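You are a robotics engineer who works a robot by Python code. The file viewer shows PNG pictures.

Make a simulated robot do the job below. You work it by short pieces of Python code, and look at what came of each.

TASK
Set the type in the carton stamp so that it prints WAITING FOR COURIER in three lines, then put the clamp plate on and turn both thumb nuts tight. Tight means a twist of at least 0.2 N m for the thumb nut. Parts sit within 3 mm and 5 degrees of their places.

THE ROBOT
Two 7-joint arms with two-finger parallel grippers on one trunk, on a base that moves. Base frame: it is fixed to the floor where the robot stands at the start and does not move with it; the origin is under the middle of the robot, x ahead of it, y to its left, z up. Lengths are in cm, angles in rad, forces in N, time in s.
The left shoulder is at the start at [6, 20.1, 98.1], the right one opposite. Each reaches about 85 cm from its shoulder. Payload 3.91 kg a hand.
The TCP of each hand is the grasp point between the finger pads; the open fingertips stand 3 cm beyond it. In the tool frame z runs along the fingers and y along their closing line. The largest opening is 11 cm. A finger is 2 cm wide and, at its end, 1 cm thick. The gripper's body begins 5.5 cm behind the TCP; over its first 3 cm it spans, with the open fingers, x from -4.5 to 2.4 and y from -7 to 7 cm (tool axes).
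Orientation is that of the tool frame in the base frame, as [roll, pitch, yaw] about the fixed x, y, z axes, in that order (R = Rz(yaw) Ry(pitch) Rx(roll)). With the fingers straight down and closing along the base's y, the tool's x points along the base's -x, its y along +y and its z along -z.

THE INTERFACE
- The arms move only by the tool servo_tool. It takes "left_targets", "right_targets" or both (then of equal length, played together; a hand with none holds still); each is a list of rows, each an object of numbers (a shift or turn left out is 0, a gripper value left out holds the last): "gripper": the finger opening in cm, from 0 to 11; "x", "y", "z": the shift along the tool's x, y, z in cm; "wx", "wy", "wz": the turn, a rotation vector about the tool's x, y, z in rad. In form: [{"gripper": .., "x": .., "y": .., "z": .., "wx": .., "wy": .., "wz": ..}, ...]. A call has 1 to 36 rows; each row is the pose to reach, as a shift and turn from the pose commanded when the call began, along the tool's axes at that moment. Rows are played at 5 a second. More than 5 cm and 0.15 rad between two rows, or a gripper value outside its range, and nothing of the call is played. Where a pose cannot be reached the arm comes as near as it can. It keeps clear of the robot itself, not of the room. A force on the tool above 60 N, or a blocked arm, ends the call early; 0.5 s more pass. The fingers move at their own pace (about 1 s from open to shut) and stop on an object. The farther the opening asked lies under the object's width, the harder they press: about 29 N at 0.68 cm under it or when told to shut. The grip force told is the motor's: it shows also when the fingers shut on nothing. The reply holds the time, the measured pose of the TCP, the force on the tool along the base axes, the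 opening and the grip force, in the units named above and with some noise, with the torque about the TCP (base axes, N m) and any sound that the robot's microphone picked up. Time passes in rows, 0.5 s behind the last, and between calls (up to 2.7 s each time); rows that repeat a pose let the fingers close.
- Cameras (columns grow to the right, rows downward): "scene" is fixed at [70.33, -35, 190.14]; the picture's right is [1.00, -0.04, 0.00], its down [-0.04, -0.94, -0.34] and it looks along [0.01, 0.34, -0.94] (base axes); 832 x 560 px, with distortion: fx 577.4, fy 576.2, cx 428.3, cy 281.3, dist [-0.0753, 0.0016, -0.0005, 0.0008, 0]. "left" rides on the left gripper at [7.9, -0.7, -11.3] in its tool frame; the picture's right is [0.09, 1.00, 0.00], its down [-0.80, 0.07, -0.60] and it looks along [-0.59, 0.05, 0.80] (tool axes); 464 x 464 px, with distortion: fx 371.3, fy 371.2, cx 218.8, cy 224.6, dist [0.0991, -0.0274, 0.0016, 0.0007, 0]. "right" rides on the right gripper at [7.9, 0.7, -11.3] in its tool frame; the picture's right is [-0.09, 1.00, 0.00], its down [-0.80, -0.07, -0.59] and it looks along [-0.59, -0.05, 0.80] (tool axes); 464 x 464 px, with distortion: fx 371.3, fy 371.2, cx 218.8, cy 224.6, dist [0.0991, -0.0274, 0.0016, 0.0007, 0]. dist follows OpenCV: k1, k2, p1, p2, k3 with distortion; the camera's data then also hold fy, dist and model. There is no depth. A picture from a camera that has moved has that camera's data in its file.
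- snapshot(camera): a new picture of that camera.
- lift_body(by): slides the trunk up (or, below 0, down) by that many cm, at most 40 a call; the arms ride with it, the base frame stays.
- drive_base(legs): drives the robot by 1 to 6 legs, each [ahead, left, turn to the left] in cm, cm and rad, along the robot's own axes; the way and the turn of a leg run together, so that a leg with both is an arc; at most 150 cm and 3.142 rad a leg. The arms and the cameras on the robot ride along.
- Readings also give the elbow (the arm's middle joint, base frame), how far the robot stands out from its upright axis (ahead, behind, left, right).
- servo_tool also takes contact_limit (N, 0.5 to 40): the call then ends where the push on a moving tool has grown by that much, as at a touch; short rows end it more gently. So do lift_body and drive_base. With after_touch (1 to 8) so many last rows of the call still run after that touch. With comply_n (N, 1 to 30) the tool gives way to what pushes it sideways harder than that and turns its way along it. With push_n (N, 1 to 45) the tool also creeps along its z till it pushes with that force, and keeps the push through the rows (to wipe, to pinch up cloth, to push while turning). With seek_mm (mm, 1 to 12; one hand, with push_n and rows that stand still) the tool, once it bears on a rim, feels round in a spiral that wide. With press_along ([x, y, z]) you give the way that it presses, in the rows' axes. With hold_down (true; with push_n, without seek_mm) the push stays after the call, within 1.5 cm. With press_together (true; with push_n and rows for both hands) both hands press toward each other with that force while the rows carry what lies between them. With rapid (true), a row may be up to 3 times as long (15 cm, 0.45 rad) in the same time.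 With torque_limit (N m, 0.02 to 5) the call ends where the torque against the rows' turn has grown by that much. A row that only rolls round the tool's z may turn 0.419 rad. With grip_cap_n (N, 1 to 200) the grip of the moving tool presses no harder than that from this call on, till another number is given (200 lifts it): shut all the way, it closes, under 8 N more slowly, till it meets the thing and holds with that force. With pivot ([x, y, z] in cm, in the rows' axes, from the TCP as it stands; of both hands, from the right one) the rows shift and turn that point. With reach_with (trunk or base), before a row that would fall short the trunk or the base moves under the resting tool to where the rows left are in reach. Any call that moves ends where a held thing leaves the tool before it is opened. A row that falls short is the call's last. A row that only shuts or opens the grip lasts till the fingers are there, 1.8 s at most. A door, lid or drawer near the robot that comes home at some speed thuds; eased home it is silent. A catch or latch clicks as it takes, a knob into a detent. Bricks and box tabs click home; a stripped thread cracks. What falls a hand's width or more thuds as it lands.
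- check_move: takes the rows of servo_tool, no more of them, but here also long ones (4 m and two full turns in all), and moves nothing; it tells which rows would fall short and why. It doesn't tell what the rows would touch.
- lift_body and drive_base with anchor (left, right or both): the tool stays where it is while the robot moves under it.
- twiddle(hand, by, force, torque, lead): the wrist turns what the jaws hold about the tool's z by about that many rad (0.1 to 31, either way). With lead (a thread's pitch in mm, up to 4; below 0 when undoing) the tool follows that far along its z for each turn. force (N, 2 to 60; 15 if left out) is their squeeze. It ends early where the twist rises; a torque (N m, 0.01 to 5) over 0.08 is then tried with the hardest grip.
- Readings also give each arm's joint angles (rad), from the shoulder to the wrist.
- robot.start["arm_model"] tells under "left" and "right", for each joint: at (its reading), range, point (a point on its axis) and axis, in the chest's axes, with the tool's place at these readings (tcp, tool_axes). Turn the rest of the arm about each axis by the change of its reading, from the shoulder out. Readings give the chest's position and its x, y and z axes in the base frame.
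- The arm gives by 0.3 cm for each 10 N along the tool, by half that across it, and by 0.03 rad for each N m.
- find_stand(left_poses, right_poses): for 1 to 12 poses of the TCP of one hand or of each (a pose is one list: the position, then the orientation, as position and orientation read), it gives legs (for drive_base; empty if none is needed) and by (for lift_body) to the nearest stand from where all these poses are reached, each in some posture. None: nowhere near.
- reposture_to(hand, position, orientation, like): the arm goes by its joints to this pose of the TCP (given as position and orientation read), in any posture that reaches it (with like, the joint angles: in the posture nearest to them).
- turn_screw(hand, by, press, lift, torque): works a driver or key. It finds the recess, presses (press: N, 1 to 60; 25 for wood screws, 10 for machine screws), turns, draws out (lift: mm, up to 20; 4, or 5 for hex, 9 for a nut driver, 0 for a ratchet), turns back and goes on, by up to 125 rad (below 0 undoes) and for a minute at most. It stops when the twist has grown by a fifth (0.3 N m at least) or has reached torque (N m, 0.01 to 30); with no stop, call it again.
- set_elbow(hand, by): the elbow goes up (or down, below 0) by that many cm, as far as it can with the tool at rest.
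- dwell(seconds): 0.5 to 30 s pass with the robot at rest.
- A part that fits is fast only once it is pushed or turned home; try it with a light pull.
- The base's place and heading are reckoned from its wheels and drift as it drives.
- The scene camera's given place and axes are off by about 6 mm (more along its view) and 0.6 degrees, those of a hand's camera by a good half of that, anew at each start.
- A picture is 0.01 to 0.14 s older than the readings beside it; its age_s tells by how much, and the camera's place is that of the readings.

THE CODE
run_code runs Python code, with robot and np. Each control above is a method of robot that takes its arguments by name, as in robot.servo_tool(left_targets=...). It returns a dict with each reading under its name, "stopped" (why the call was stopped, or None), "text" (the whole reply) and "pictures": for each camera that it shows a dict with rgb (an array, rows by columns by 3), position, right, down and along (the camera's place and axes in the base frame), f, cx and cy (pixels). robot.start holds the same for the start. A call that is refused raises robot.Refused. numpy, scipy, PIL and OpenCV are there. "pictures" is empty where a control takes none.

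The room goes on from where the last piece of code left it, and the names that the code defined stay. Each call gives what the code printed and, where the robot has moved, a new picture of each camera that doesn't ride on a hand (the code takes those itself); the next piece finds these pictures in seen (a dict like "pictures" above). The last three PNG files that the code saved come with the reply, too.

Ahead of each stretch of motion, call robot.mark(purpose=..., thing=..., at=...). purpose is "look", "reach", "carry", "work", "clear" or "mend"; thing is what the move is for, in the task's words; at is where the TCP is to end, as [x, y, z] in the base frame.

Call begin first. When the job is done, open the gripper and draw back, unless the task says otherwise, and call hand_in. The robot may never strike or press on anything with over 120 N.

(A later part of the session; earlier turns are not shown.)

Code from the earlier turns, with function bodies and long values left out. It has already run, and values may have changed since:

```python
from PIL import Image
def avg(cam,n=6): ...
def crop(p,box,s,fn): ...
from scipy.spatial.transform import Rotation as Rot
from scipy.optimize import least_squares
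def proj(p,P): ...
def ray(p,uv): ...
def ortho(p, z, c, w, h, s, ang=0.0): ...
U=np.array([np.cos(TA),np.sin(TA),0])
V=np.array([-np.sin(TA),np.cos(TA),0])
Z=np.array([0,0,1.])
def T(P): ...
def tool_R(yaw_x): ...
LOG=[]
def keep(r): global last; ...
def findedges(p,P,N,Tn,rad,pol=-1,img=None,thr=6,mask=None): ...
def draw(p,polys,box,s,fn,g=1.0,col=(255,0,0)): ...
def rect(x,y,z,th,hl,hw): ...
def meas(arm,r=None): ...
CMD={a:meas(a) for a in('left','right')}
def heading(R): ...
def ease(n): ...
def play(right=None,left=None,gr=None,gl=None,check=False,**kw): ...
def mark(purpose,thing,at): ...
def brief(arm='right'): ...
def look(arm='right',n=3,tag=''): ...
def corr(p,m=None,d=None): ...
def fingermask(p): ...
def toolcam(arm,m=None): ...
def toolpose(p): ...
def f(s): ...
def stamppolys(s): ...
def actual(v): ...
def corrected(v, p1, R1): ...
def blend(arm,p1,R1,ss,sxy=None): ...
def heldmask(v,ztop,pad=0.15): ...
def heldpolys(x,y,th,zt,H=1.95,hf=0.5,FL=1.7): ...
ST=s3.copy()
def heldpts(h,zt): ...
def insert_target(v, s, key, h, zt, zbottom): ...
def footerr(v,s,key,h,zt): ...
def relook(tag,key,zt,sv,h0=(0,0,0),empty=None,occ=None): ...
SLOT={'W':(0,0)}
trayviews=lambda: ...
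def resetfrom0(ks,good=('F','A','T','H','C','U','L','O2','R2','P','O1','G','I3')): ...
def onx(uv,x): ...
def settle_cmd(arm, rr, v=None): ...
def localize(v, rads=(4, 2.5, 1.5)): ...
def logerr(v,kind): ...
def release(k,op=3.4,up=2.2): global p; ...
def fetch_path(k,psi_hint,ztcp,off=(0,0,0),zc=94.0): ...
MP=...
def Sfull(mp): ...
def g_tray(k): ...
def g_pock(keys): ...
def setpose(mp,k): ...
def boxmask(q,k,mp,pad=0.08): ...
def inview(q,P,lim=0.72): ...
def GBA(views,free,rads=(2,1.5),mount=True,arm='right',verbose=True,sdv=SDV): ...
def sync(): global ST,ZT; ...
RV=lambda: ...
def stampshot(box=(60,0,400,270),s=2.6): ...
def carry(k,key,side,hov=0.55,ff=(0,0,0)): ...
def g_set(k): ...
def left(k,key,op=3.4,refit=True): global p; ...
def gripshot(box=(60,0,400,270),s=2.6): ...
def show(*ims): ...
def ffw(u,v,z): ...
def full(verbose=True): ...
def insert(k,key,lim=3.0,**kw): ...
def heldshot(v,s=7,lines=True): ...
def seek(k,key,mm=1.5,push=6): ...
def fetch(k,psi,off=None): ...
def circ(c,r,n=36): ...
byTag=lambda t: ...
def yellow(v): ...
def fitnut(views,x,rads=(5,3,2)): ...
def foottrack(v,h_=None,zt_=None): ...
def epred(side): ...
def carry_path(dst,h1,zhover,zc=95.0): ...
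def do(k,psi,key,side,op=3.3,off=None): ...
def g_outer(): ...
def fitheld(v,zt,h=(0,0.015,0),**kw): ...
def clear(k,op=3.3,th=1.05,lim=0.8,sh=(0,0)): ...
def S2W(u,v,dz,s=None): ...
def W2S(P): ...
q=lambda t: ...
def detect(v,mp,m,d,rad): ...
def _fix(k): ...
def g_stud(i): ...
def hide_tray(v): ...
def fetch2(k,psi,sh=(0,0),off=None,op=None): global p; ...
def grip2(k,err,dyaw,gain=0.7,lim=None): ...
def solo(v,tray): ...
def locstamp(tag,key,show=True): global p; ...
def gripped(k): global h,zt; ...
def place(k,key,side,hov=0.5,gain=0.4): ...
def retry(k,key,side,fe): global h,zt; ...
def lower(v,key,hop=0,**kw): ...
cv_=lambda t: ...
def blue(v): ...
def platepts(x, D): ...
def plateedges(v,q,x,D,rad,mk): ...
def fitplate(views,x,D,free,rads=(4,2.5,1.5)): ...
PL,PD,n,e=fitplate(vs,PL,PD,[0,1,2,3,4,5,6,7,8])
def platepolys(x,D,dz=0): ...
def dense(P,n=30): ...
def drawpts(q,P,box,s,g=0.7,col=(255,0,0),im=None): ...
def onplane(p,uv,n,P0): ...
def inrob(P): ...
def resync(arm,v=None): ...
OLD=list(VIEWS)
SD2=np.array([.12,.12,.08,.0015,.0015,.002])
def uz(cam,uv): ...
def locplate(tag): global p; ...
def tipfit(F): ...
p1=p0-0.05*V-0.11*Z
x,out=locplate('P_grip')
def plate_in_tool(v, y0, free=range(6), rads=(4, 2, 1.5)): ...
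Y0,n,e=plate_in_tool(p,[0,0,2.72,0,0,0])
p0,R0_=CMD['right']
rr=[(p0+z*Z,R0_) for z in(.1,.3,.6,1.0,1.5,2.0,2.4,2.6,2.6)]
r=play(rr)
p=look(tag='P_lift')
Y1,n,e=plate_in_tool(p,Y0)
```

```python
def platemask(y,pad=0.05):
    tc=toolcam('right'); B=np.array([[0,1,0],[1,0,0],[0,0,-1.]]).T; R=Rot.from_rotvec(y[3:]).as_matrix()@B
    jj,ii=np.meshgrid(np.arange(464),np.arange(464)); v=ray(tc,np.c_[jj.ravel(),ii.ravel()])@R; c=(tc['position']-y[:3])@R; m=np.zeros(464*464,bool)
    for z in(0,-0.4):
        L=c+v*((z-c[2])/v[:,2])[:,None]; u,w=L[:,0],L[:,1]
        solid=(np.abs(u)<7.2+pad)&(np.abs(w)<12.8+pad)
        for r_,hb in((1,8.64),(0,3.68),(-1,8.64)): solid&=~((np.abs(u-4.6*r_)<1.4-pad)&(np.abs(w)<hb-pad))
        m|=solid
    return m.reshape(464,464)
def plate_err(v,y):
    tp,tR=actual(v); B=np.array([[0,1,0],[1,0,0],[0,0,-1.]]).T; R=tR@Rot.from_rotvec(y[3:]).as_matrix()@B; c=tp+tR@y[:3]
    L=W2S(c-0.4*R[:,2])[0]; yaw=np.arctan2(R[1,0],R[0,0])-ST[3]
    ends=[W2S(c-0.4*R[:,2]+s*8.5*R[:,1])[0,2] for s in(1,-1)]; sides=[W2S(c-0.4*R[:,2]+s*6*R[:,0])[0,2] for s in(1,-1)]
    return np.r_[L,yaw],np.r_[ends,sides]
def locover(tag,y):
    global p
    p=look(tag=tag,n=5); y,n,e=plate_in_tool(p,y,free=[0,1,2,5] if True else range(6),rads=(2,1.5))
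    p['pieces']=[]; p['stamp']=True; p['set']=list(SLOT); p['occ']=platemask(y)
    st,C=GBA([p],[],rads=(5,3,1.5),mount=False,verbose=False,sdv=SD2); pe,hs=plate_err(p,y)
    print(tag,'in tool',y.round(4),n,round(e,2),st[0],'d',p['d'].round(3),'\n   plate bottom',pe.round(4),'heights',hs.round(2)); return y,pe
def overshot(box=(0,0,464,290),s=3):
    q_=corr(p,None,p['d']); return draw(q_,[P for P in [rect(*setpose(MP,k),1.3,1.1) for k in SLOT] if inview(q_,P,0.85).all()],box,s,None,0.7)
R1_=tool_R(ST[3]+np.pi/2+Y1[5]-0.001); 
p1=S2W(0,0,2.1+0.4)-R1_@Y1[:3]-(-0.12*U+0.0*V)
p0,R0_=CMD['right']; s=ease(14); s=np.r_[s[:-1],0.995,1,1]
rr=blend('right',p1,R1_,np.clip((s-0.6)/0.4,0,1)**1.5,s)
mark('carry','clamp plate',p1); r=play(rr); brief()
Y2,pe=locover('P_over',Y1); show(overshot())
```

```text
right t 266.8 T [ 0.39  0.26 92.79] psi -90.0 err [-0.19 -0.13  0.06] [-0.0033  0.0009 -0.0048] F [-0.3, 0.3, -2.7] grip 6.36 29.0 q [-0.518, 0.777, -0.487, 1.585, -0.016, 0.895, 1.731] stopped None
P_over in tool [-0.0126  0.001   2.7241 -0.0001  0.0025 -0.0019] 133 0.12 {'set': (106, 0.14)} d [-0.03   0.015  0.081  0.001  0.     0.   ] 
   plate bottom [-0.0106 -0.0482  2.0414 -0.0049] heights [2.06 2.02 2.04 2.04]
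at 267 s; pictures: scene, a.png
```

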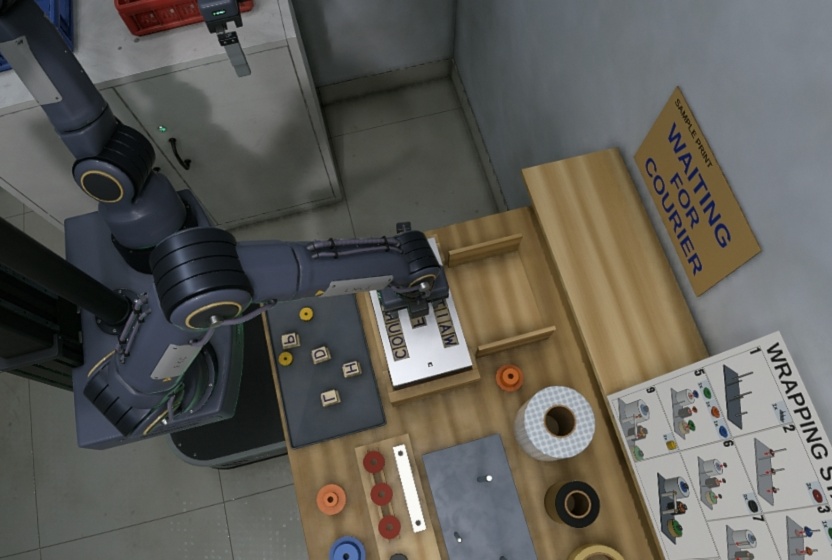

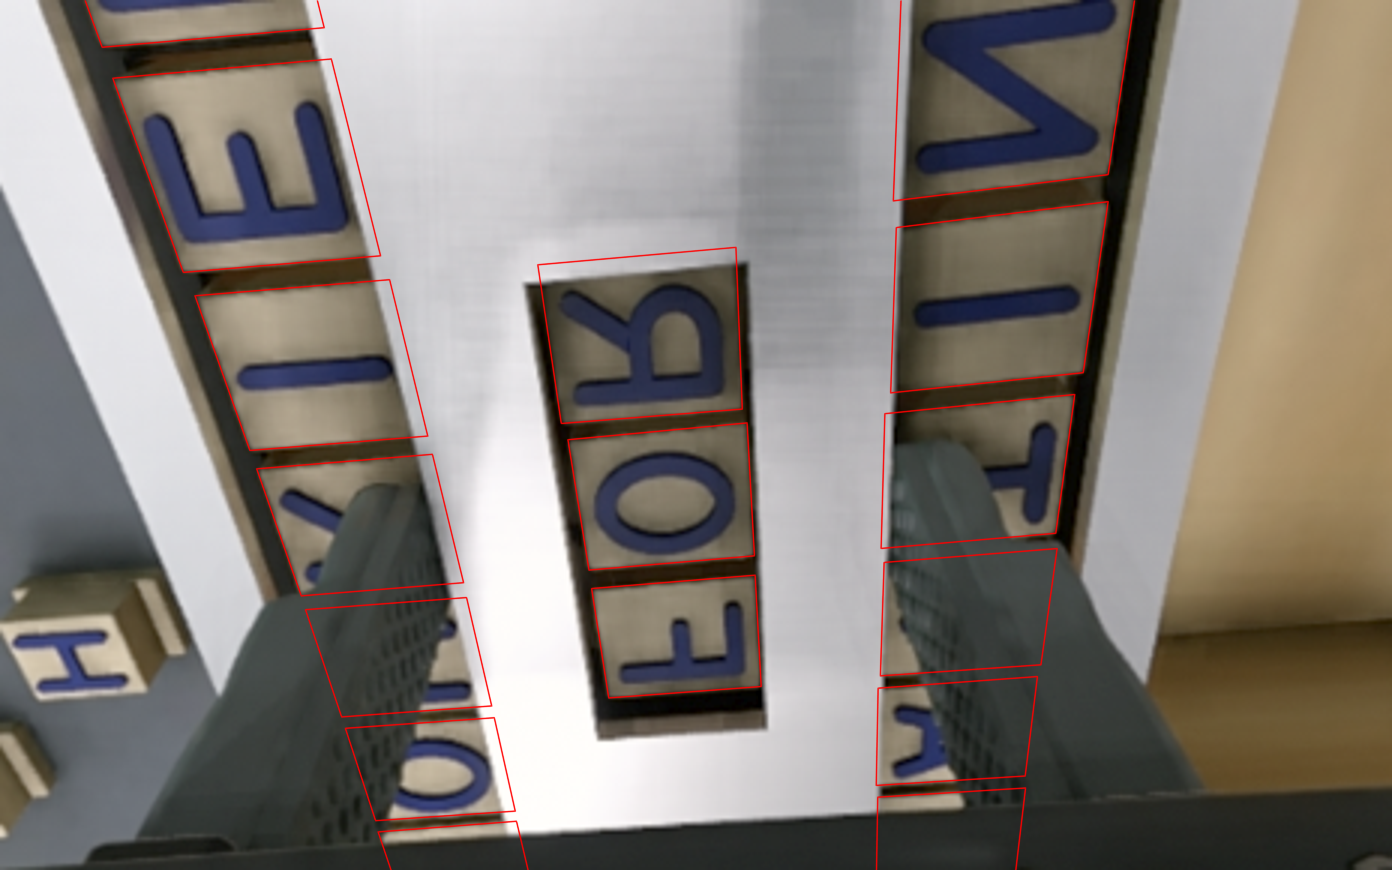

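```python
def platestep(pe,z,gain=0.8,gy=0.7,n=3):
    p0,R0_=CMD['right']; p1=p0-gain*(pe[0]*U+pe[1]*V)+(z-pe[2])*Z
    return blend('right',p1,Rot.from_rotvec([0,0,-gy*pe[3]]).as_matrix()@R0_,np.arange(1,n+1)/n,np.clip(np.arange(1,n+1)/1.5,0,1))
rr=platestep(pe,1.68,gain=0.6); mark('carry','clamp plate',rr[-1][0]); r=play(rr+[rr[-1]],contact_limit=2.5); brief()
Y2,pe=locover('P_over2',Y2); show(overshot(s=2.5))
```

```text
right t 267.8 T [ 0.39  0.35 92.26] psi -89.5 err [-0.21 -0.07 -0.1 ] [-0.0023  0.0011  0.0017] F [0.6, 0.6, -2.6] grip 6.36 28.2 q [-0.515, 0.784, -0.483, 1.587, -0.016, 0.887, 1.724] stopped None
P_over2 in tool [-0.011   0.0007  2.7248 -0.0001  0.0025 -0.0017] 133 0.1 {'set': (112, 0.11)} d [-0.06  -0.007 -0.021  0.    -0.     0.001] 
   plate bottom [-0.0412  0.0415  1.6267  0.004 ] heights [1.65 1.6  1.61 1.64]
at 268 s; pictures: scene, a.png
```

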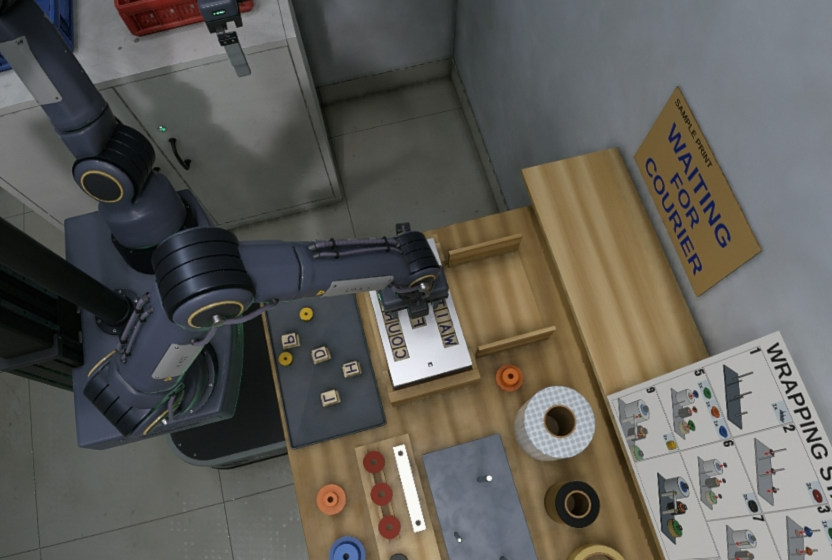

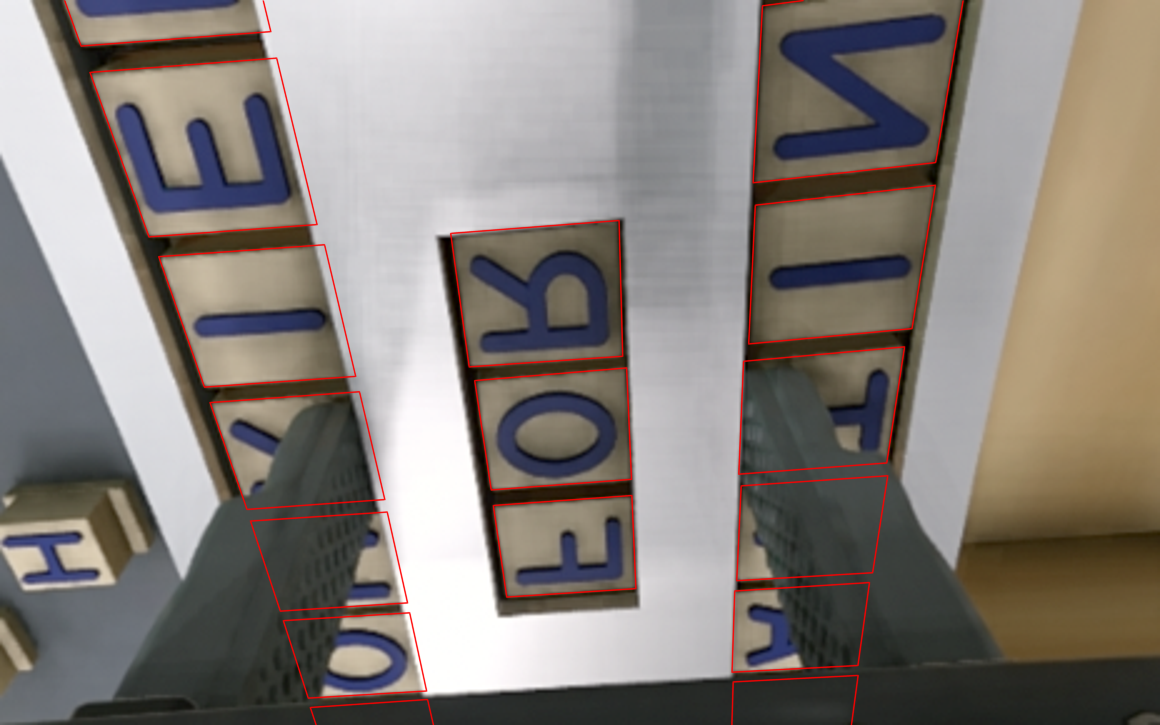

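```python
rr=platestep(pe,1.17,gain=0.55,gy=0.3,n=6); mark('carry','clamp plate',rr[-1][0]); r=play(rr,contact_limit=2.5); brief(); print(r['right_torque'])
Y2,pe=locover('P_in',Y2); print(plate_in_tool(p,Y2))
if r['stopped']: CMD['right']=(np.r_[rr[-1][0][:2],(meas('right')[0][2]+toolpose(p)[0][2]+2*actual(p)[0][2])/4],rr[-1][1])
show(overshot(s=2.5))
```

```text
right t 269.3 T [ 0.42  0.47 92.22] psi -89.6 err [0. 0. 0.] [0. 0. 0.] F [1.2, -0.1, -3.1] grip 6.36 28.6 q [-0.515, 0.785, -0.483, 1.59, -0.016, 0.883, 1.724] stopped stopped in row 5 (right hand): the force on the tool changed by as much as was asked; the commanded pose now lies on the row's line, as far along as the tool got
[0.02, 0.01, -0.02]
P_in in tool [-0.0121  0.0027  2.7248 -0.0001  0.0025 -0.002 ] 133 0.1 {'set': (98, 0.14)} d [-0.103  0.023 -0.054  0.001 -0.001 -0.001] 
   plate bottom [-0.0688  0.0299  1.5128  0.0046] heights [1.55 1.48 1.5  1.52]
(array([-0.0123,  0.0026,  2.7278, -0.0001,  0.0038, -0.002 ]), np.int64(133), np.float64(0.1037688050080301))
at 269 s; pictures: scene, a.png
```

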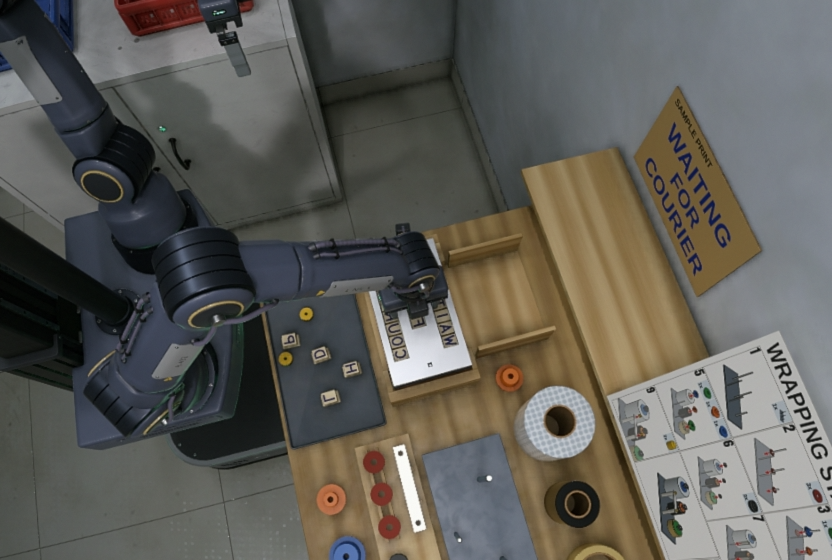

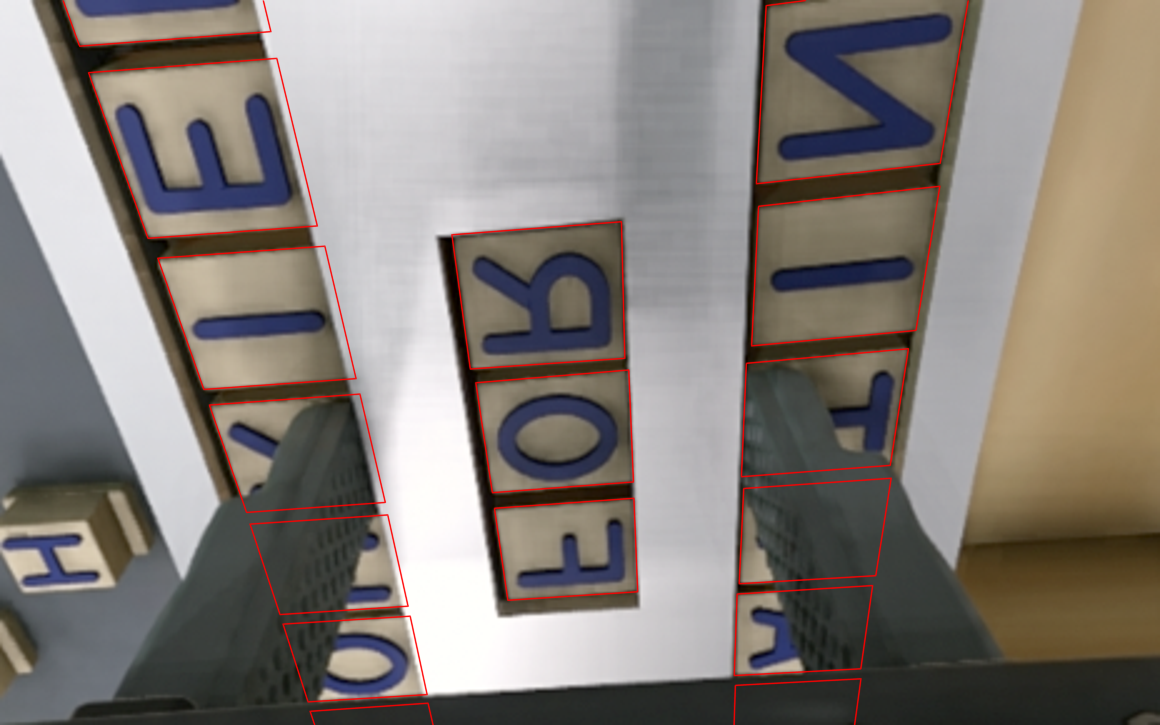

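```python
p0,R0_=CMD['right']; p1=p0+0.06*U-0.02*V+0.02*Z
rr=blend('right',p1,Rot.from_rotvec([0,0,-0.003]).as_matrix()@R0_,[.5,1,1]); mark('carry','clamp plate',p1); r=play(rr,contact_limit=2.5); brief()
Y2,pe=locover('P_over3',Y2)
```

```text
right t 270.3 T [ 0.41  0.43 92.21] psi -89.5 err [0. 0. 0.] [0. 0. 0.] F [-1.0, 0.0, -1.4] grip 6.36 28.6 q [-0.513, 0.784, -0.483, 1.592, -0.016, 0.88, 1.723] stopped stopped in row 2 (right hand): the force on the tool changed by as much as was asked; the commanded pose now lies on the row's line, as far along as the tool got
P_over3 in tool [-0.0107  0.0023  2.7246 -0.0001  0.0025 -0.002 ] 133 0.1 {'set': (101, 0.13)} d [-0.065 -0.116  0.098  0.001  0.     0.002] 
   plate bottom [-0.0662 -0.0123  1.5042  0.0048] heights [1.53 1.48 1.51 1.5 ]
at 270 s; pictures: scene
```

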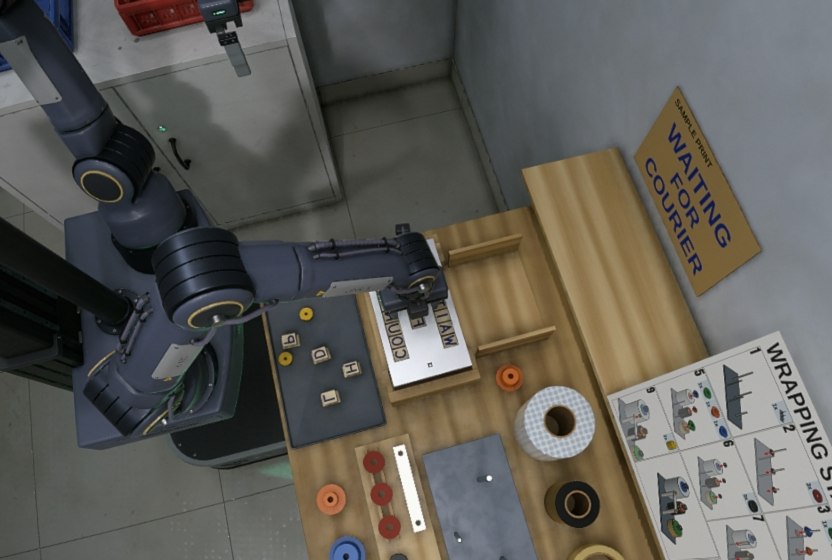

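```python
CMD['right']=((p0+p1)/2,Rot.from_rotvec([0,0,-0.0015]).as_matrix()@R0_)
p0,R0_=CMD['right']; p1=p0+0.04*U+0.15*Z
rr=blend('right',p1,Rot.from_rotvec([0,0,-0.003]).as_matrix()@R0_,[.7,1,1,1],[.2,.8,1,1]); mark('carry','clamp plate',p1); r=play(rr); brief()
Y2,pe=locover('P_over4',Y2)
```

```text
right t 271.1 T [ 0.54  0.17 92.31] psi -89.5 err [-0.11 -0.2  -0.03] [-0.0023  0.0011  0.0074] F [-0.3, 0.2, -2.5] grip 6.36 28.6 q [-0.513, 0.785, -0.483, 1.583, -0.016, 0.888, 1.724] stopped None
P_over4 in tool [-0.0109  0.0015  2.7259 -0.0001  0.0025 -0.002 ] 133 0.1 {'set': (105, 0.21)} d [ 0.063 -0.025  0.029  0.001  0.    -0.   ] 
   plate bottom [ 0.0565 -0.0012  1.6662  0.0039] heights [1.7  1.63 1.66 1.67]
at 271 s; pictures: scene
```

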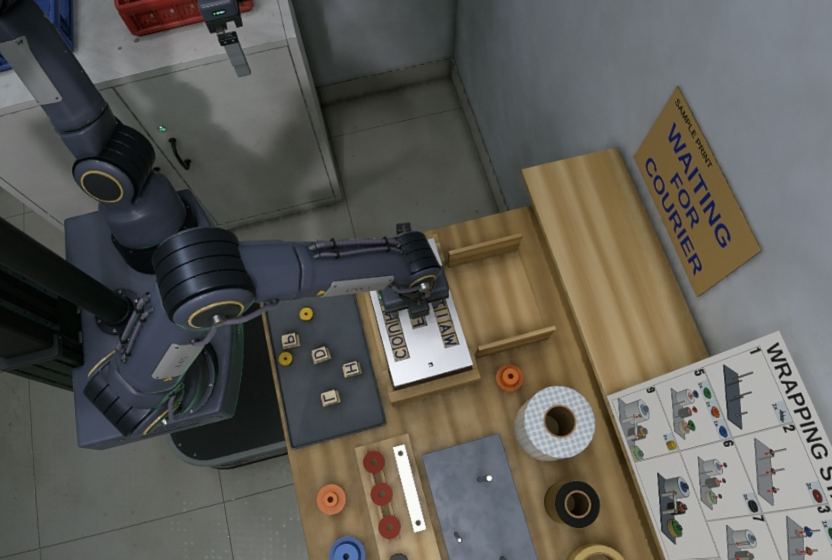

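```python
def down(pe,z,du=0,dv=0,n=6,lim=3.5):
    p0,R0_=CMD['right']; p1=p0+du*U+dv*V+(z-pe[2])*Z
    rr=blend('right',p1,R0_,np.arange(1,n+1)/n,np.clip(np.arange(1,n+1)/1.5,0,1)); mark('carry','clamp plate',p1); r=play(rr,contact_limit=lim); brief(); print(r['right_torque']); return rr,r
rr,r=down(pe,1.15,du=-0.005,dv=-0.01)
Y2,pe=locover('P_in2',Y2); print(plate_in_tool(p,Y2))
if r['stopped']: CMD['right']=(np.r_[rr[-1][0][:2],(meas('right')[0][2]+toolpose(p)[0][2]+2*actual(p)[0][2])/4],rr[-1][1])
show(overshot(s=2.5))
```

```text
right t 272.7 T [ 0.34  0.35 92.18] psi -90.0 err [0. 0. 0.] [0. 0. 0.] F [0.1, -0.6, -3.4] grip 6.36 28.7 q [-0.515, 0.787, -0.485, 1.585, -0.012, 0.887, 1.731] stopped stopped in row 5 (right hand): the force on the tool changed by as much as was asked; the commanded pose now lies on the row's line, as far along as the tool got
[0.02, 0.03, -0.01]
P_in2 in tool [-0.0134  0.0015  2.7258 -0.0001  0.0025 -0.0019] 133 0.1 {'set': (107, 0.21)} d [-0.008  0.016  0.028  0.001 -0.     0.   ] 
   plate bottom [-0.0037  0.0491  1.5336 -0.0038] heights [1.54 1.53 1.51 1.56]
(array([-0.0136,  0.0004,  2.7287, -0.0007,  0.0038, -0.0019]), np.int64(133), np.float64(0.1155824197136365))
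at 273 s; pictures: scene, a.png
```

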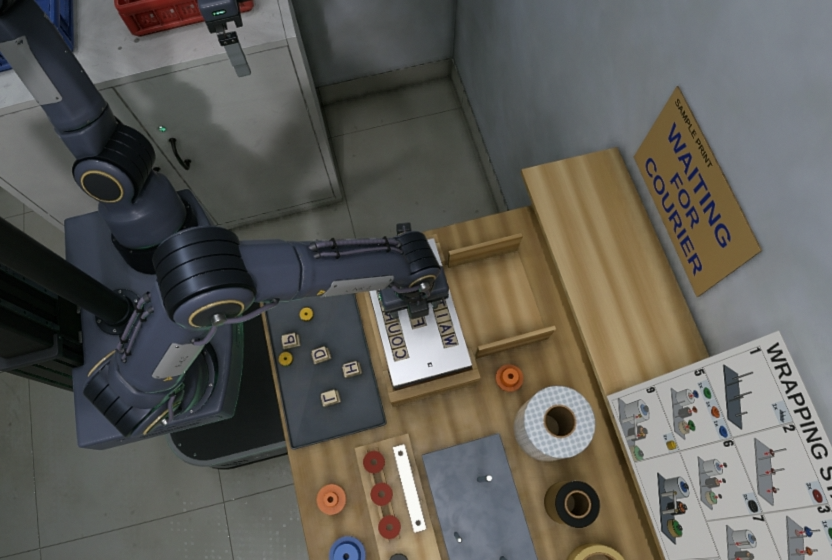

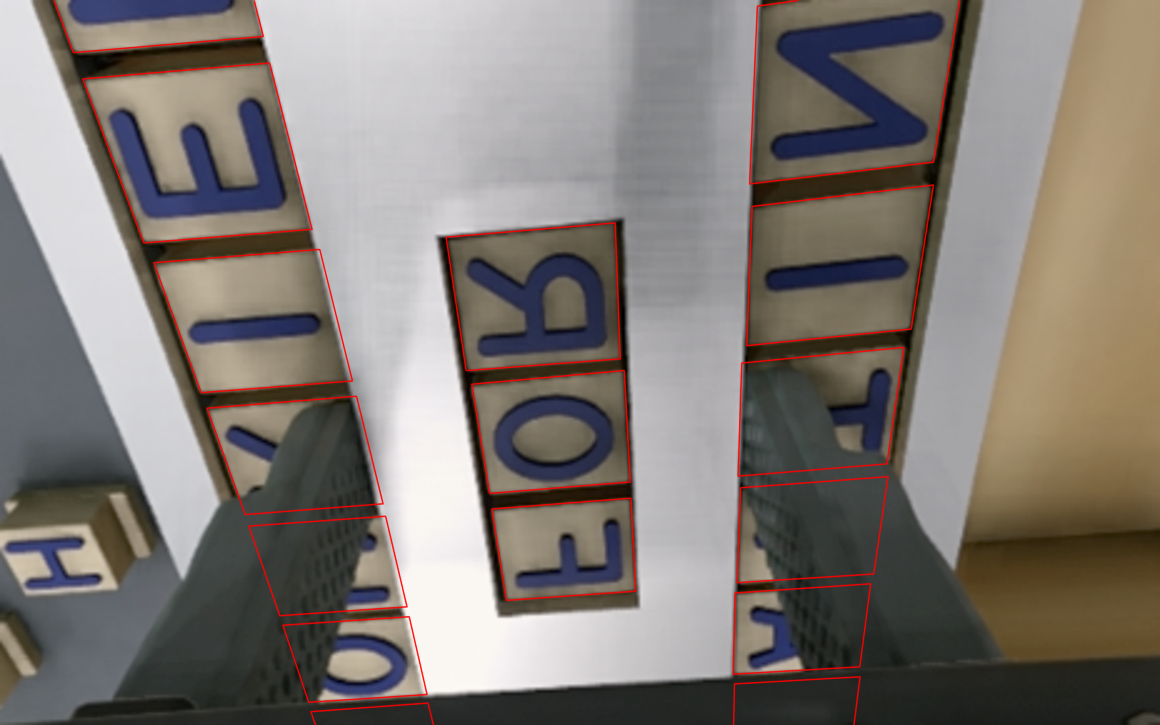

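```python
for l in LOG[-8:]: print(l['clock'],l['right_force'],l['right_torque'],(l['stopped'] or '')[:20])
# height of the raised letters, from the T and R seen from several sides
def glyphpts(v,k,z):
    q_=corr(v,None,v['d']); x=setpose(MP,k); im,bk,fw=ortho(q_,z,x[:2],2.4,2.8,60,ST[3]); return im
ims=[]
for dz in(1.5,1.6,1.7):
    row=[]
    for t in('I1_left','R2_left','U_left','G_left'):
        v=[w for w in OLD if w['tag']==t][-1]; im=glyphpts(v,'R2' if t!='U_left' else 'F',ST[2]+dz).copy(); im[:,72]=(255,0,0); im[84]=(255,0,0); row.append(im)
    ims.append(np.hstack(row))
Image.fromarray(np.vstack(ims)).resize((1152,1008),Image.BICUBIC).save('a.png')
Sx_=avg('scene',4); crop(Sx_,(385,325,485,400),10,'b.png')
```

```text
261.6 [-0.3, 0.2, 0.7] [-0.03, -0.06, 0.01] 
263.5 [0.3, 0.2, -2.9] [0.01, 0.03, 0.01] 
266.8 [-0.3, 0.3, -2.7] [0.0, 0.01, -0.03] 
267.8 [0.6, 0.6, -2.6] [0.03, 0.01, -0.01] 
269.3 [1.2, -0.1, -3.1] [0.02, 0.01, -0.02] stopped in row 5 (ri
270.3 [-1.0, 0.0, -1.4] [0.02, -0.01, 0.01] stopped in row 2 (ri
271.1 [-0.3, 0.2, -2.5] [0.0, 0.0, -0.02] 
272.7 [0.1, -0.6, -3.4] [0.02, 0.03, -0.01] stopped in row 5 (ri
at 273 s; pictures: a.png, b.png
```

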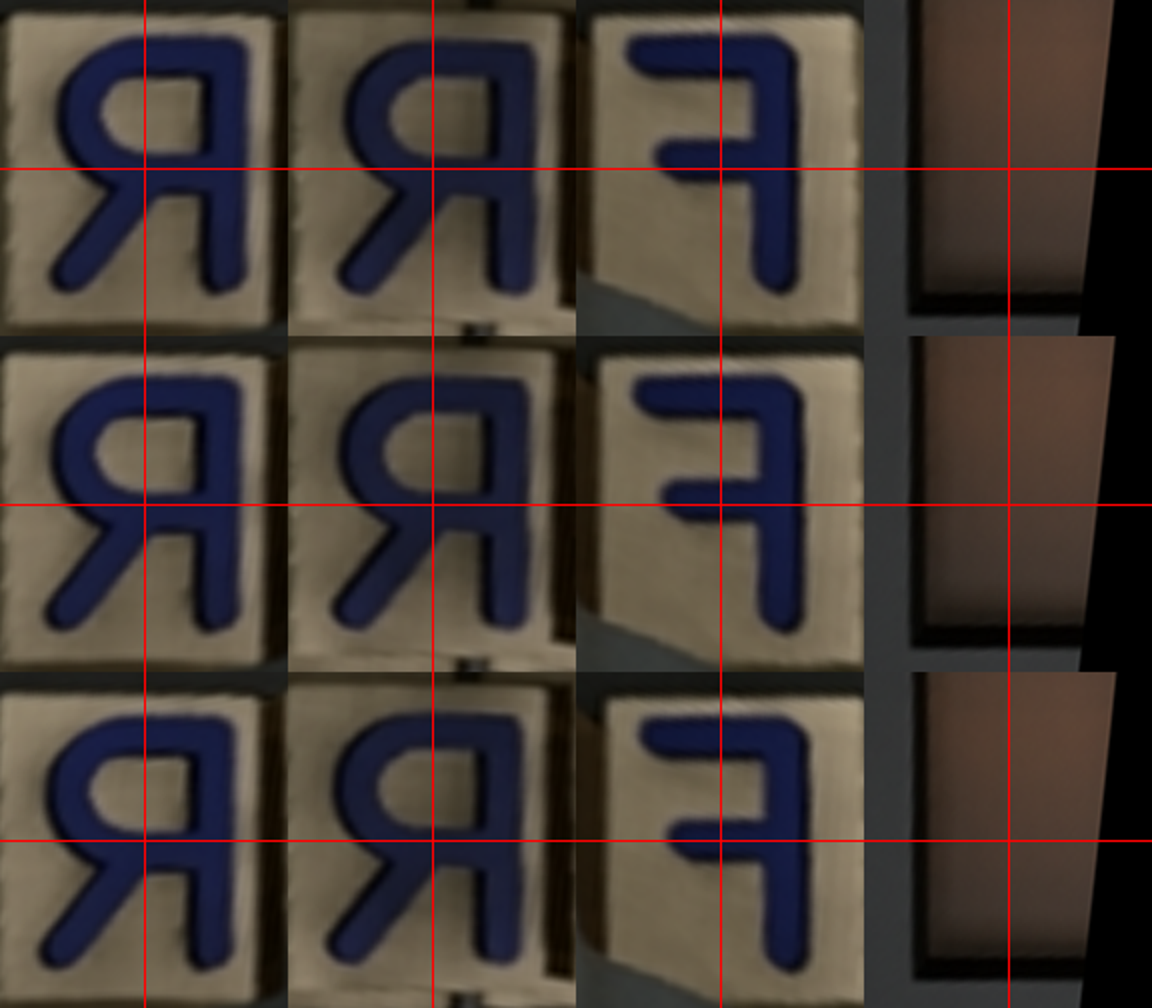

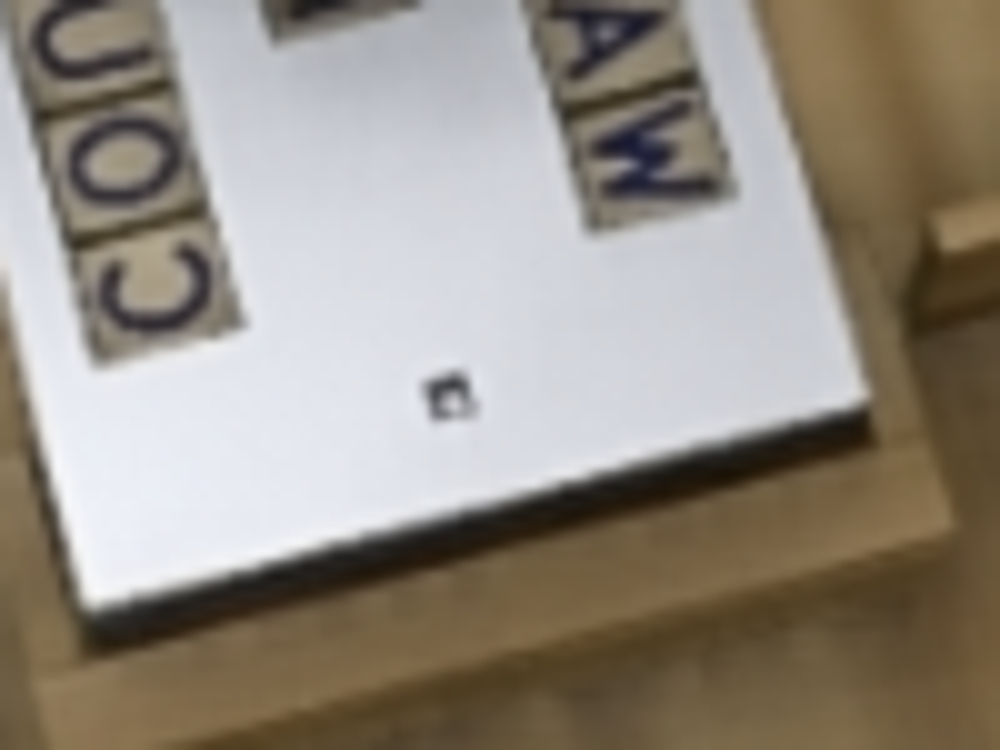

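```python
def margins(pe):
    out={}
    for k,(r_,c_) in SLOT.items():
        n=(7,3,7)[r_]; o=MP['s'+k]; u0=(1-r_)*4.6; v0=(c_-(n-1)/2)*2.48
        du=o[0]-(pe[0]-pe[3]*v0); dv=o[1]-(pe[1]+pe[3]*u0)
        m=0.1-abs(du)-1.1*abs(o[2]-pe[3])
        if c_==0: m=min(m,0.1+dv-1.3*abs(o[2]-pe[3]))
        if c_==n-1: m=min(m,0.1-dv-1.3*abs(o[2]-pe[3]))
        out[k]=round(float(m),3)
    return sorted(out.items(),key=lambda a:a[1])[:4],[np.round([pe[0]-pe[3]*s*10.81,pe[1]],3).tolist() for s in(1,-1)]
print(margins(pe))
p0,R0_=CMD['right']; p1=p0-0.04*V+0.01*Z
rr=blend('right',p1,R0_,[.6,1,1]); mark('carry','clamp plate',p1); r=play(rr,contact_limit=3.0); brief()
if r['stopped']: CMD['right']=rr[0]
Y2,pe=locover('P_in3',Y2); print(margins(pe))
```

```text
([('F', 0.008), ('W', 0.029), ('C', 0.035), ('R3', 0.038)], [[0.038, 0.049], [-0.045, 0.049]])
right t 273.4 T [ 0.52  0.4  92.13] psi -90.0 err [-0.2   0.07 -0.04] [-0.0023  0.0011 -0.0016] F [-2.1, 0.8, -1.7] grip 6.36 28.6 q [-0.513, 0.789, -0.485, 1.583, -0.012, 0.885, 1.728] stopped None
P_in3 in tool [-0.0117  0.0006  2.7266 -0.0001  0.0025 -0.0019] 133 0.11 {'set': (102, 0.18)} d [-0.008  0.008  0.02   0.001 -0.    -0.   ] 
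   plate bottom [ 0.0396  0.0017  1.5153 -0.0035] heights [1.53 1.5  1.5  1.53]
([('R3', -0.002), ('E', 0.004), ('G', 0.018), ('R2', 0.023)], [[0.077, 0.002], [0.002, 0.002]])
at 273 s; pictures: scene
```

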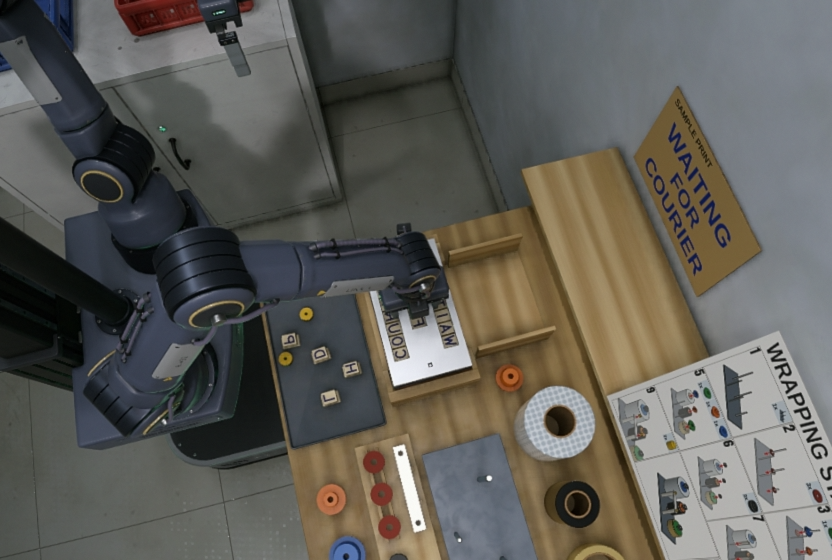

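```python
print(last['right_force'],last['right_torque'])
r=keep(robot.dwell(seconds=0.5)); print(r['right_mean force'],r['right_force'],r['right_torque'])
Y2,pe=locover('P_in4',Y2); print(margins(pe))
show(overshot((0,0,464,290),3))
```

```text
[-2.1, 0.8, -1.7] [0.04, -0.02, -0.01]
[-1.34, -0.13, -1.59] [-1.7, 0.6, -1.5] [0.04, -0.05, 0.01]
P_in4 in tool [-0.0118  0.0009  2.7264 -0.0001  0.0025 -0.002 ] 133 0.11 {'set': (99, 0.15)} d [-0.001  0.012  0.023  0.001 -0.    -0.   ] 
   plate bottom [ 0.0455 -0.0019  1.5112 -0.0036] heights [1.52 1.5  1.5  1.53]
([('R3', -0.009), ('E', -0.003), ('G', 0.01), ('R2', 0.017)], [[0.085, -0.002], [0.006, -0.002]])
at 274 s; pictures: scene, a.png
```

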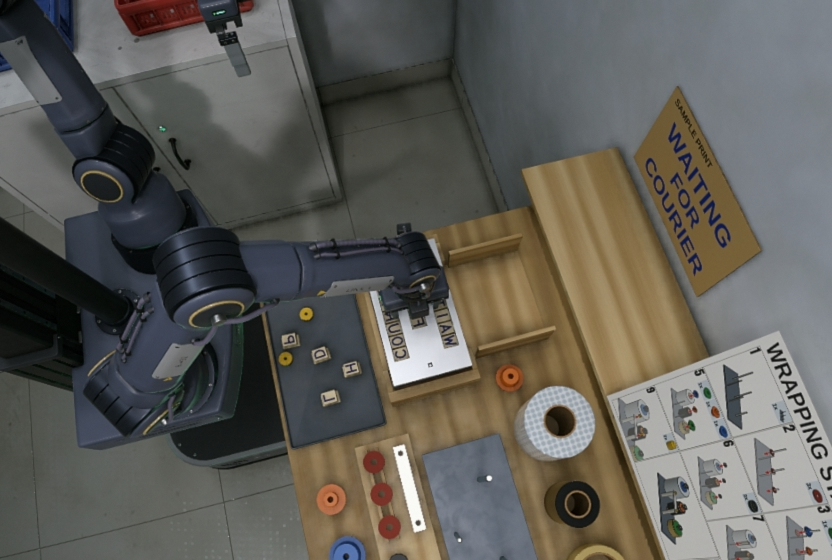

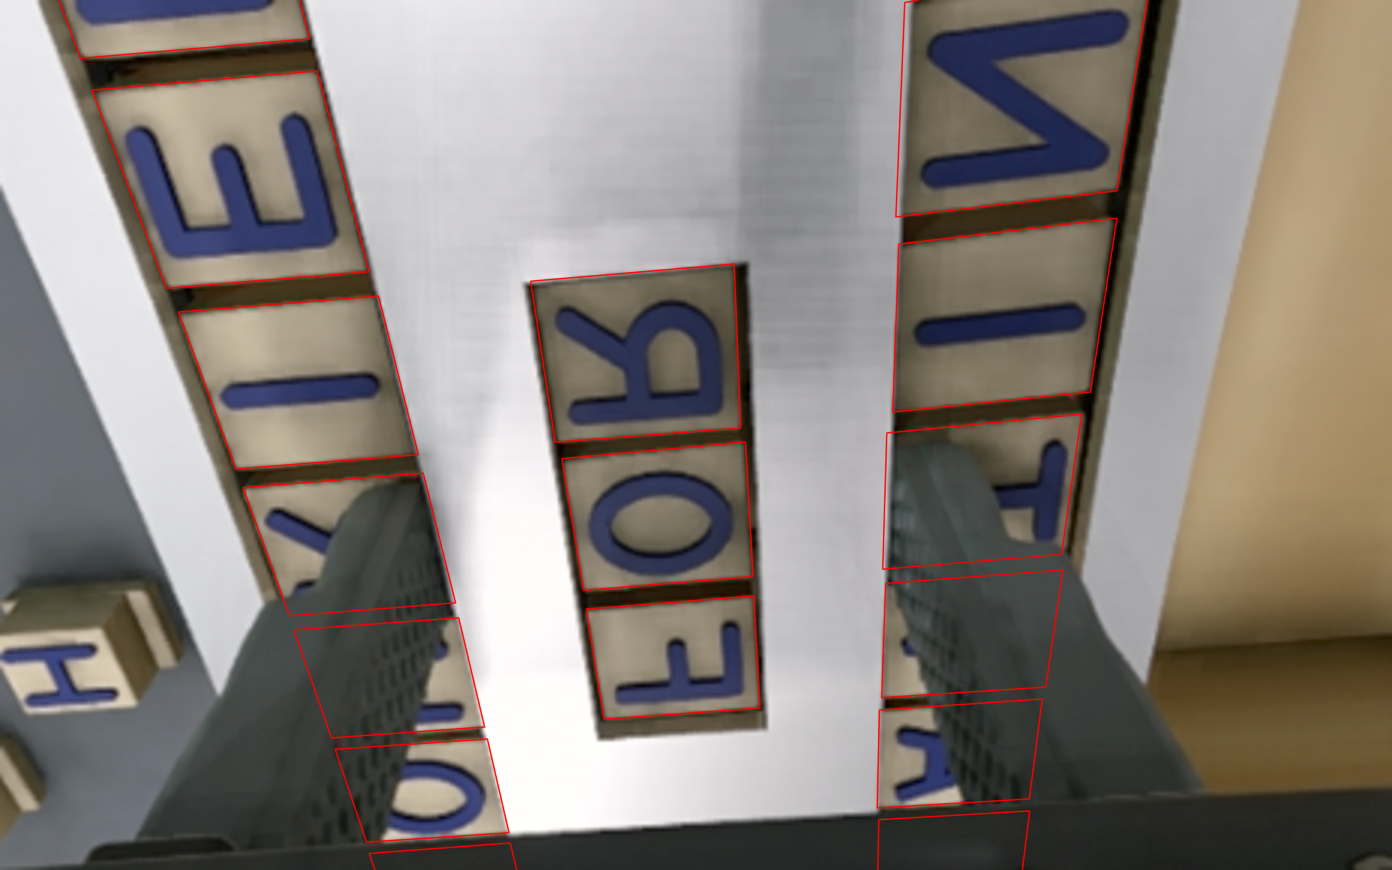

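```python
p0,R0_=CMD['right']; p1=p0-0.05*U+0.01*Z
rr=blend('right',p1,R0_,[.6,1,1]); mark('carry','clamp plate',p1); r=play(rr); brief(); print(r['right_torque'])
Y2,pe=locover('P_in5',Y2); print(margins(pe))
```

```text
right t 274.6 T [ 0.51  0.39 92.12] psi -90.0 err [-0.15  0.07 -0.06] [-0.0011  0.0003 -0.0016] F [-0.3, 0.7, -2.3] grip 6.36 28.1 q [-0.513, 0.787, -0.485, 1.587, -0.012, 0.881, 1.73] stopped None
[0.1, -0.06, 0.06]
P_in5 in tool [-0.0118  0.001   2.7266 -0.0001  0.0025 -0.0021] 133 0.1 {'set': (94, 0.15)} d [-0.064 -0.086 -0.016  0.    -0.    -0.001] 
   plate bottom [ 0.0511  0.0027  1.5145 -0.0037] heights [1.54 1.48 1.51 1.52]
([('R3', -0.015), ('E', -0.009), ('G', 0.004), ('R2', 0.011)], [[0.091, 0.003], [0.011, 0.003]])
at 275 s; pictures: scene
```

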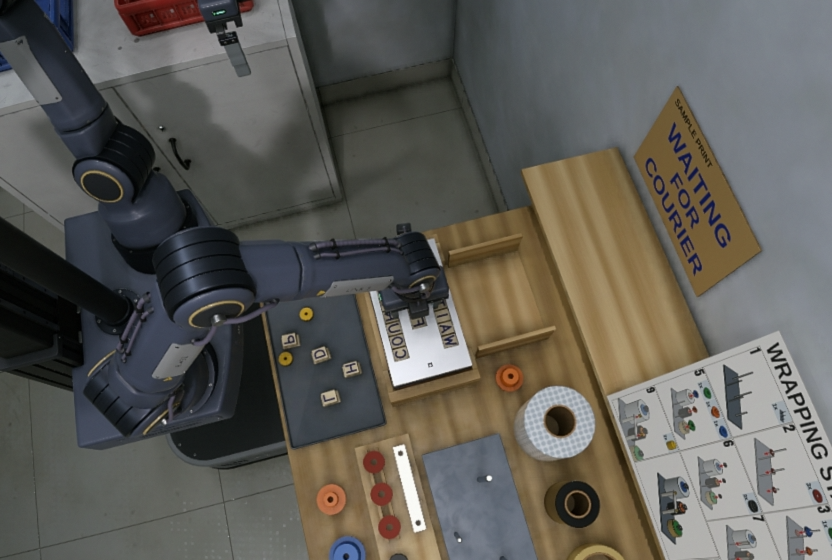

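```python
p0,R0_=CMD['right']; p1=p0-0.05*U+0.02*Z
rr=blend('right',p1,Rot.from_rotvec([0,0,0.003]).as_matrix()@R0_,[.6,1,1]); mark('carry','clamp plate',p1); r=play(rr); brief(); print(r['right_torque'])
Y2,pe=locover('P_in6',Y2); print(margins(pe))
```

```text
right t 275.3 T [ 0.43  0.19 92.16] psi -89.9 err [-0.13 -0.13 -0.04] [-0.0018  0.0033 -0.0036] F [0.2, 1.0, -3.9] grip 6.36 28.0 q [-0.513, 0.785, -0.487, 1.587, -0.014, 0.887, 1.73] stopped None
[0.01, 0.03, -0.01]
P_in6 in tool [-0.0116  0.0023  2.7245 -0.0001  0.0025 -0.002 ] 133 0.11 {'set': (105, 0.19)} d [-0.027  0.037  0.011  0.001 -0.     0.   ] 
   plate bottom [-0.049  -0.0996  1.5415 -0.004 ] heights [1.56 1.52 1.53 1.55]
([('R3', -0.019), ('W', -0.017), ('G', -0.002), ('F', -0.0)], [[-0.006, -0.1], [-0.092, -0.1]])
at 275 s; pictures: scene
```

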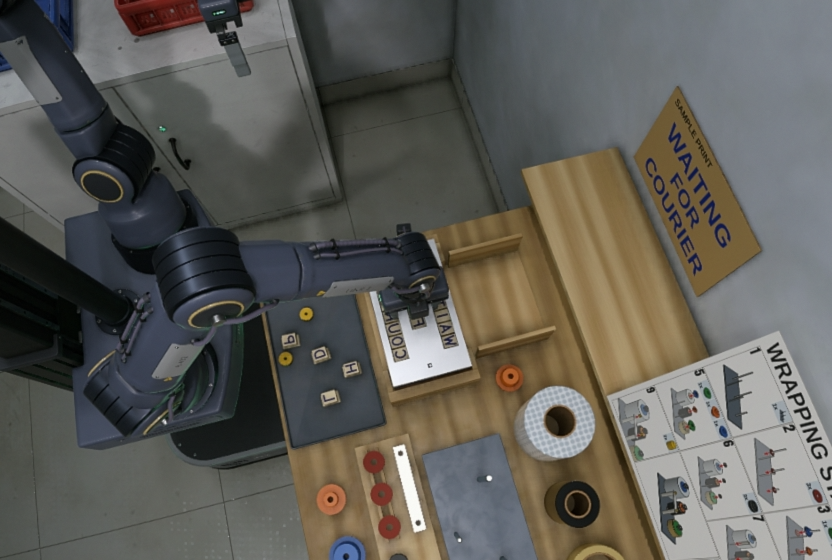

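```python
TR=[]
def trim(pe,gain=0.6,dyaw=0.0,dz=0.0):
    global Y2
    p0,R0_=CMD['right']; p1=p0-gain*(pe[0]*U+pe[1]*V)+dz*Z
    rr=blend('right',p1,Rot.from_rotvec([0,0,dyaw]).as_matrix()@R0_,[.6,1,1]); mark('carry','clamp plate',p1); r=play(rr)
    print(r['right_force'],r['right_torque'],r['right_joint angles'])
    Y2,pe=locover('P_trim',Y2); m=margins(pe); print(m); TR.append((T(p1)[0],heading(rr[-1][1]),pe)); return pe,m
pe,m=trim(pe,0.65,dyaw=0.002)
```

```text
[0.3, 0.3, -3.2] [0.01, 0.02, -0.01] [-0.508, 0.784, -0.48, 1.583, -0.01, 0.887, 1.717]
P_trim in tool [-0.0114  0.0015  2.7263 -0.0001  0.0025 -0.002 ] 133 0.1 {'set': (108, 0.22)} d [-0.014 -0.022  0.077  0.001  0.    -0.   ] 
   plate bottom [0.0664 0.0133 1.6283 0.005 ] heights [1.71 1.54 1.63 1.63]
([('C', -0.016), ('A', 0.002), ('O1', 0.007), ('R2', 0.008)], [[0.012, 0.013], [0.121, 0.013]])
at 276 s; pictures: scene
```

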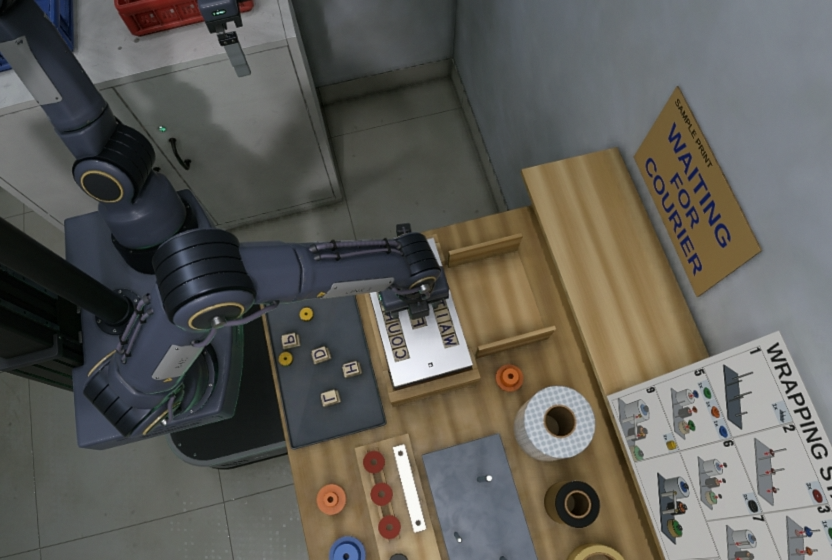

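```python
def good(m): return m[0][0][1]>-0.002 and np.abs(np.array(m[1])).max()<0.062
p0,R0_=CMD['right']; p1=p0-0.03*U-0.015*V-0.13*Z
rr=blend('right',p1,Rot.from_rotvec([0,0,-0.002]).as_matrix()@R0_,[.35,.7,1,1],[.6,1,1,1]); mark('carry','clamp plate',p1); r=play(rr)
print(r['right_force'],r['right_torque'],r['right_joint angles'])
Y2,pe=locover('P_trim',Y2); m=margins(pe); print(m,good(m))
```

```text
[0.5, -0.7, -1.9] [-0.01, -0.05, -0.04] [-0.51, 0.784, -0.482, 1.59, -0.01, 0.88, 1.719]
P_trim in tool [-0.0111  0.0019  2.7247 -0.0001  0.0025 -0.0018] 133 0.1 {'set': (104, 0.18)} d [-0.016  0.087  0.005  0.001 -0.     0.   ] 
   plate bottom [-0.0397  0.0201  1.5169  0.0036] heights [1.59 1.44 1.52 1.52]
([('I2', 0.005), ('O2', 0.028), ('I3', 0.029), ('F', 0.032)], [[-0.079, 0.02], [-0.001, 0.02]]) False
at 277 s; pictures: scene
```

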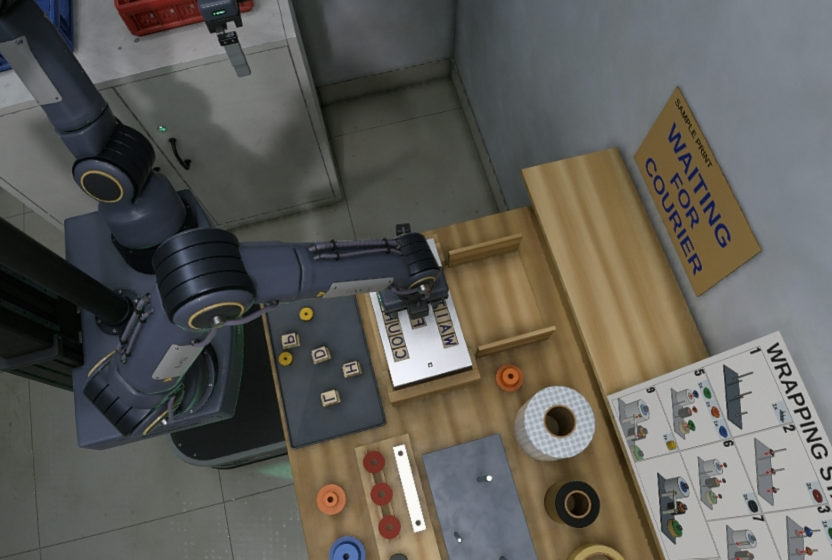

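```python
mark('clear','clamp plate',CMD['right'][0]); r=play([CMD['right']]*2,gr=[7.0,None]); brief(); print([l for l in r['text'].split('\n') if 'sound' in l or 'hear' in l])
p=look(tag='P_rel',n=5)
y,n,e=plate_in_tool(p,Y2+[0,0,1.45,0,0,0],rads=(6,3,1.5)); print(y,n,e)
p['pieces']=[]; p['stamp']=True; p['set']=list(SLOT); p['occ']=False
st,C=GBA([p],[],rads=(3,1.5),mount=False,verbose=False,sdv=SD2); print(st,plate_err(p,y))
show(overshot())
```

```text
right t 278.0 T [ 0.33  0.39 92.12] psi -89.6 err [-0.27 -0.01  0.05] [ 0.0043 -0.0006  0.0014] F [0.6, 0.2, 2.3] grip 6.95 0.1 q [-0.51, 0.784, -0.482, 1.59, -0.012, 0.88, 1.719] stopped None
[]
[ 0.0045  0.0802  4.0766 -0.001  -0.0076 -0.0012] 133 0.14500065437758677
[{'set': (68, 0.17)}] (array([0.0414, 0.0187, 0.1537, 0.0026]), array([0.1322, 0.1751, 0.1613, 0.1461]))
at 278 s; pictures: scene, a.png
```

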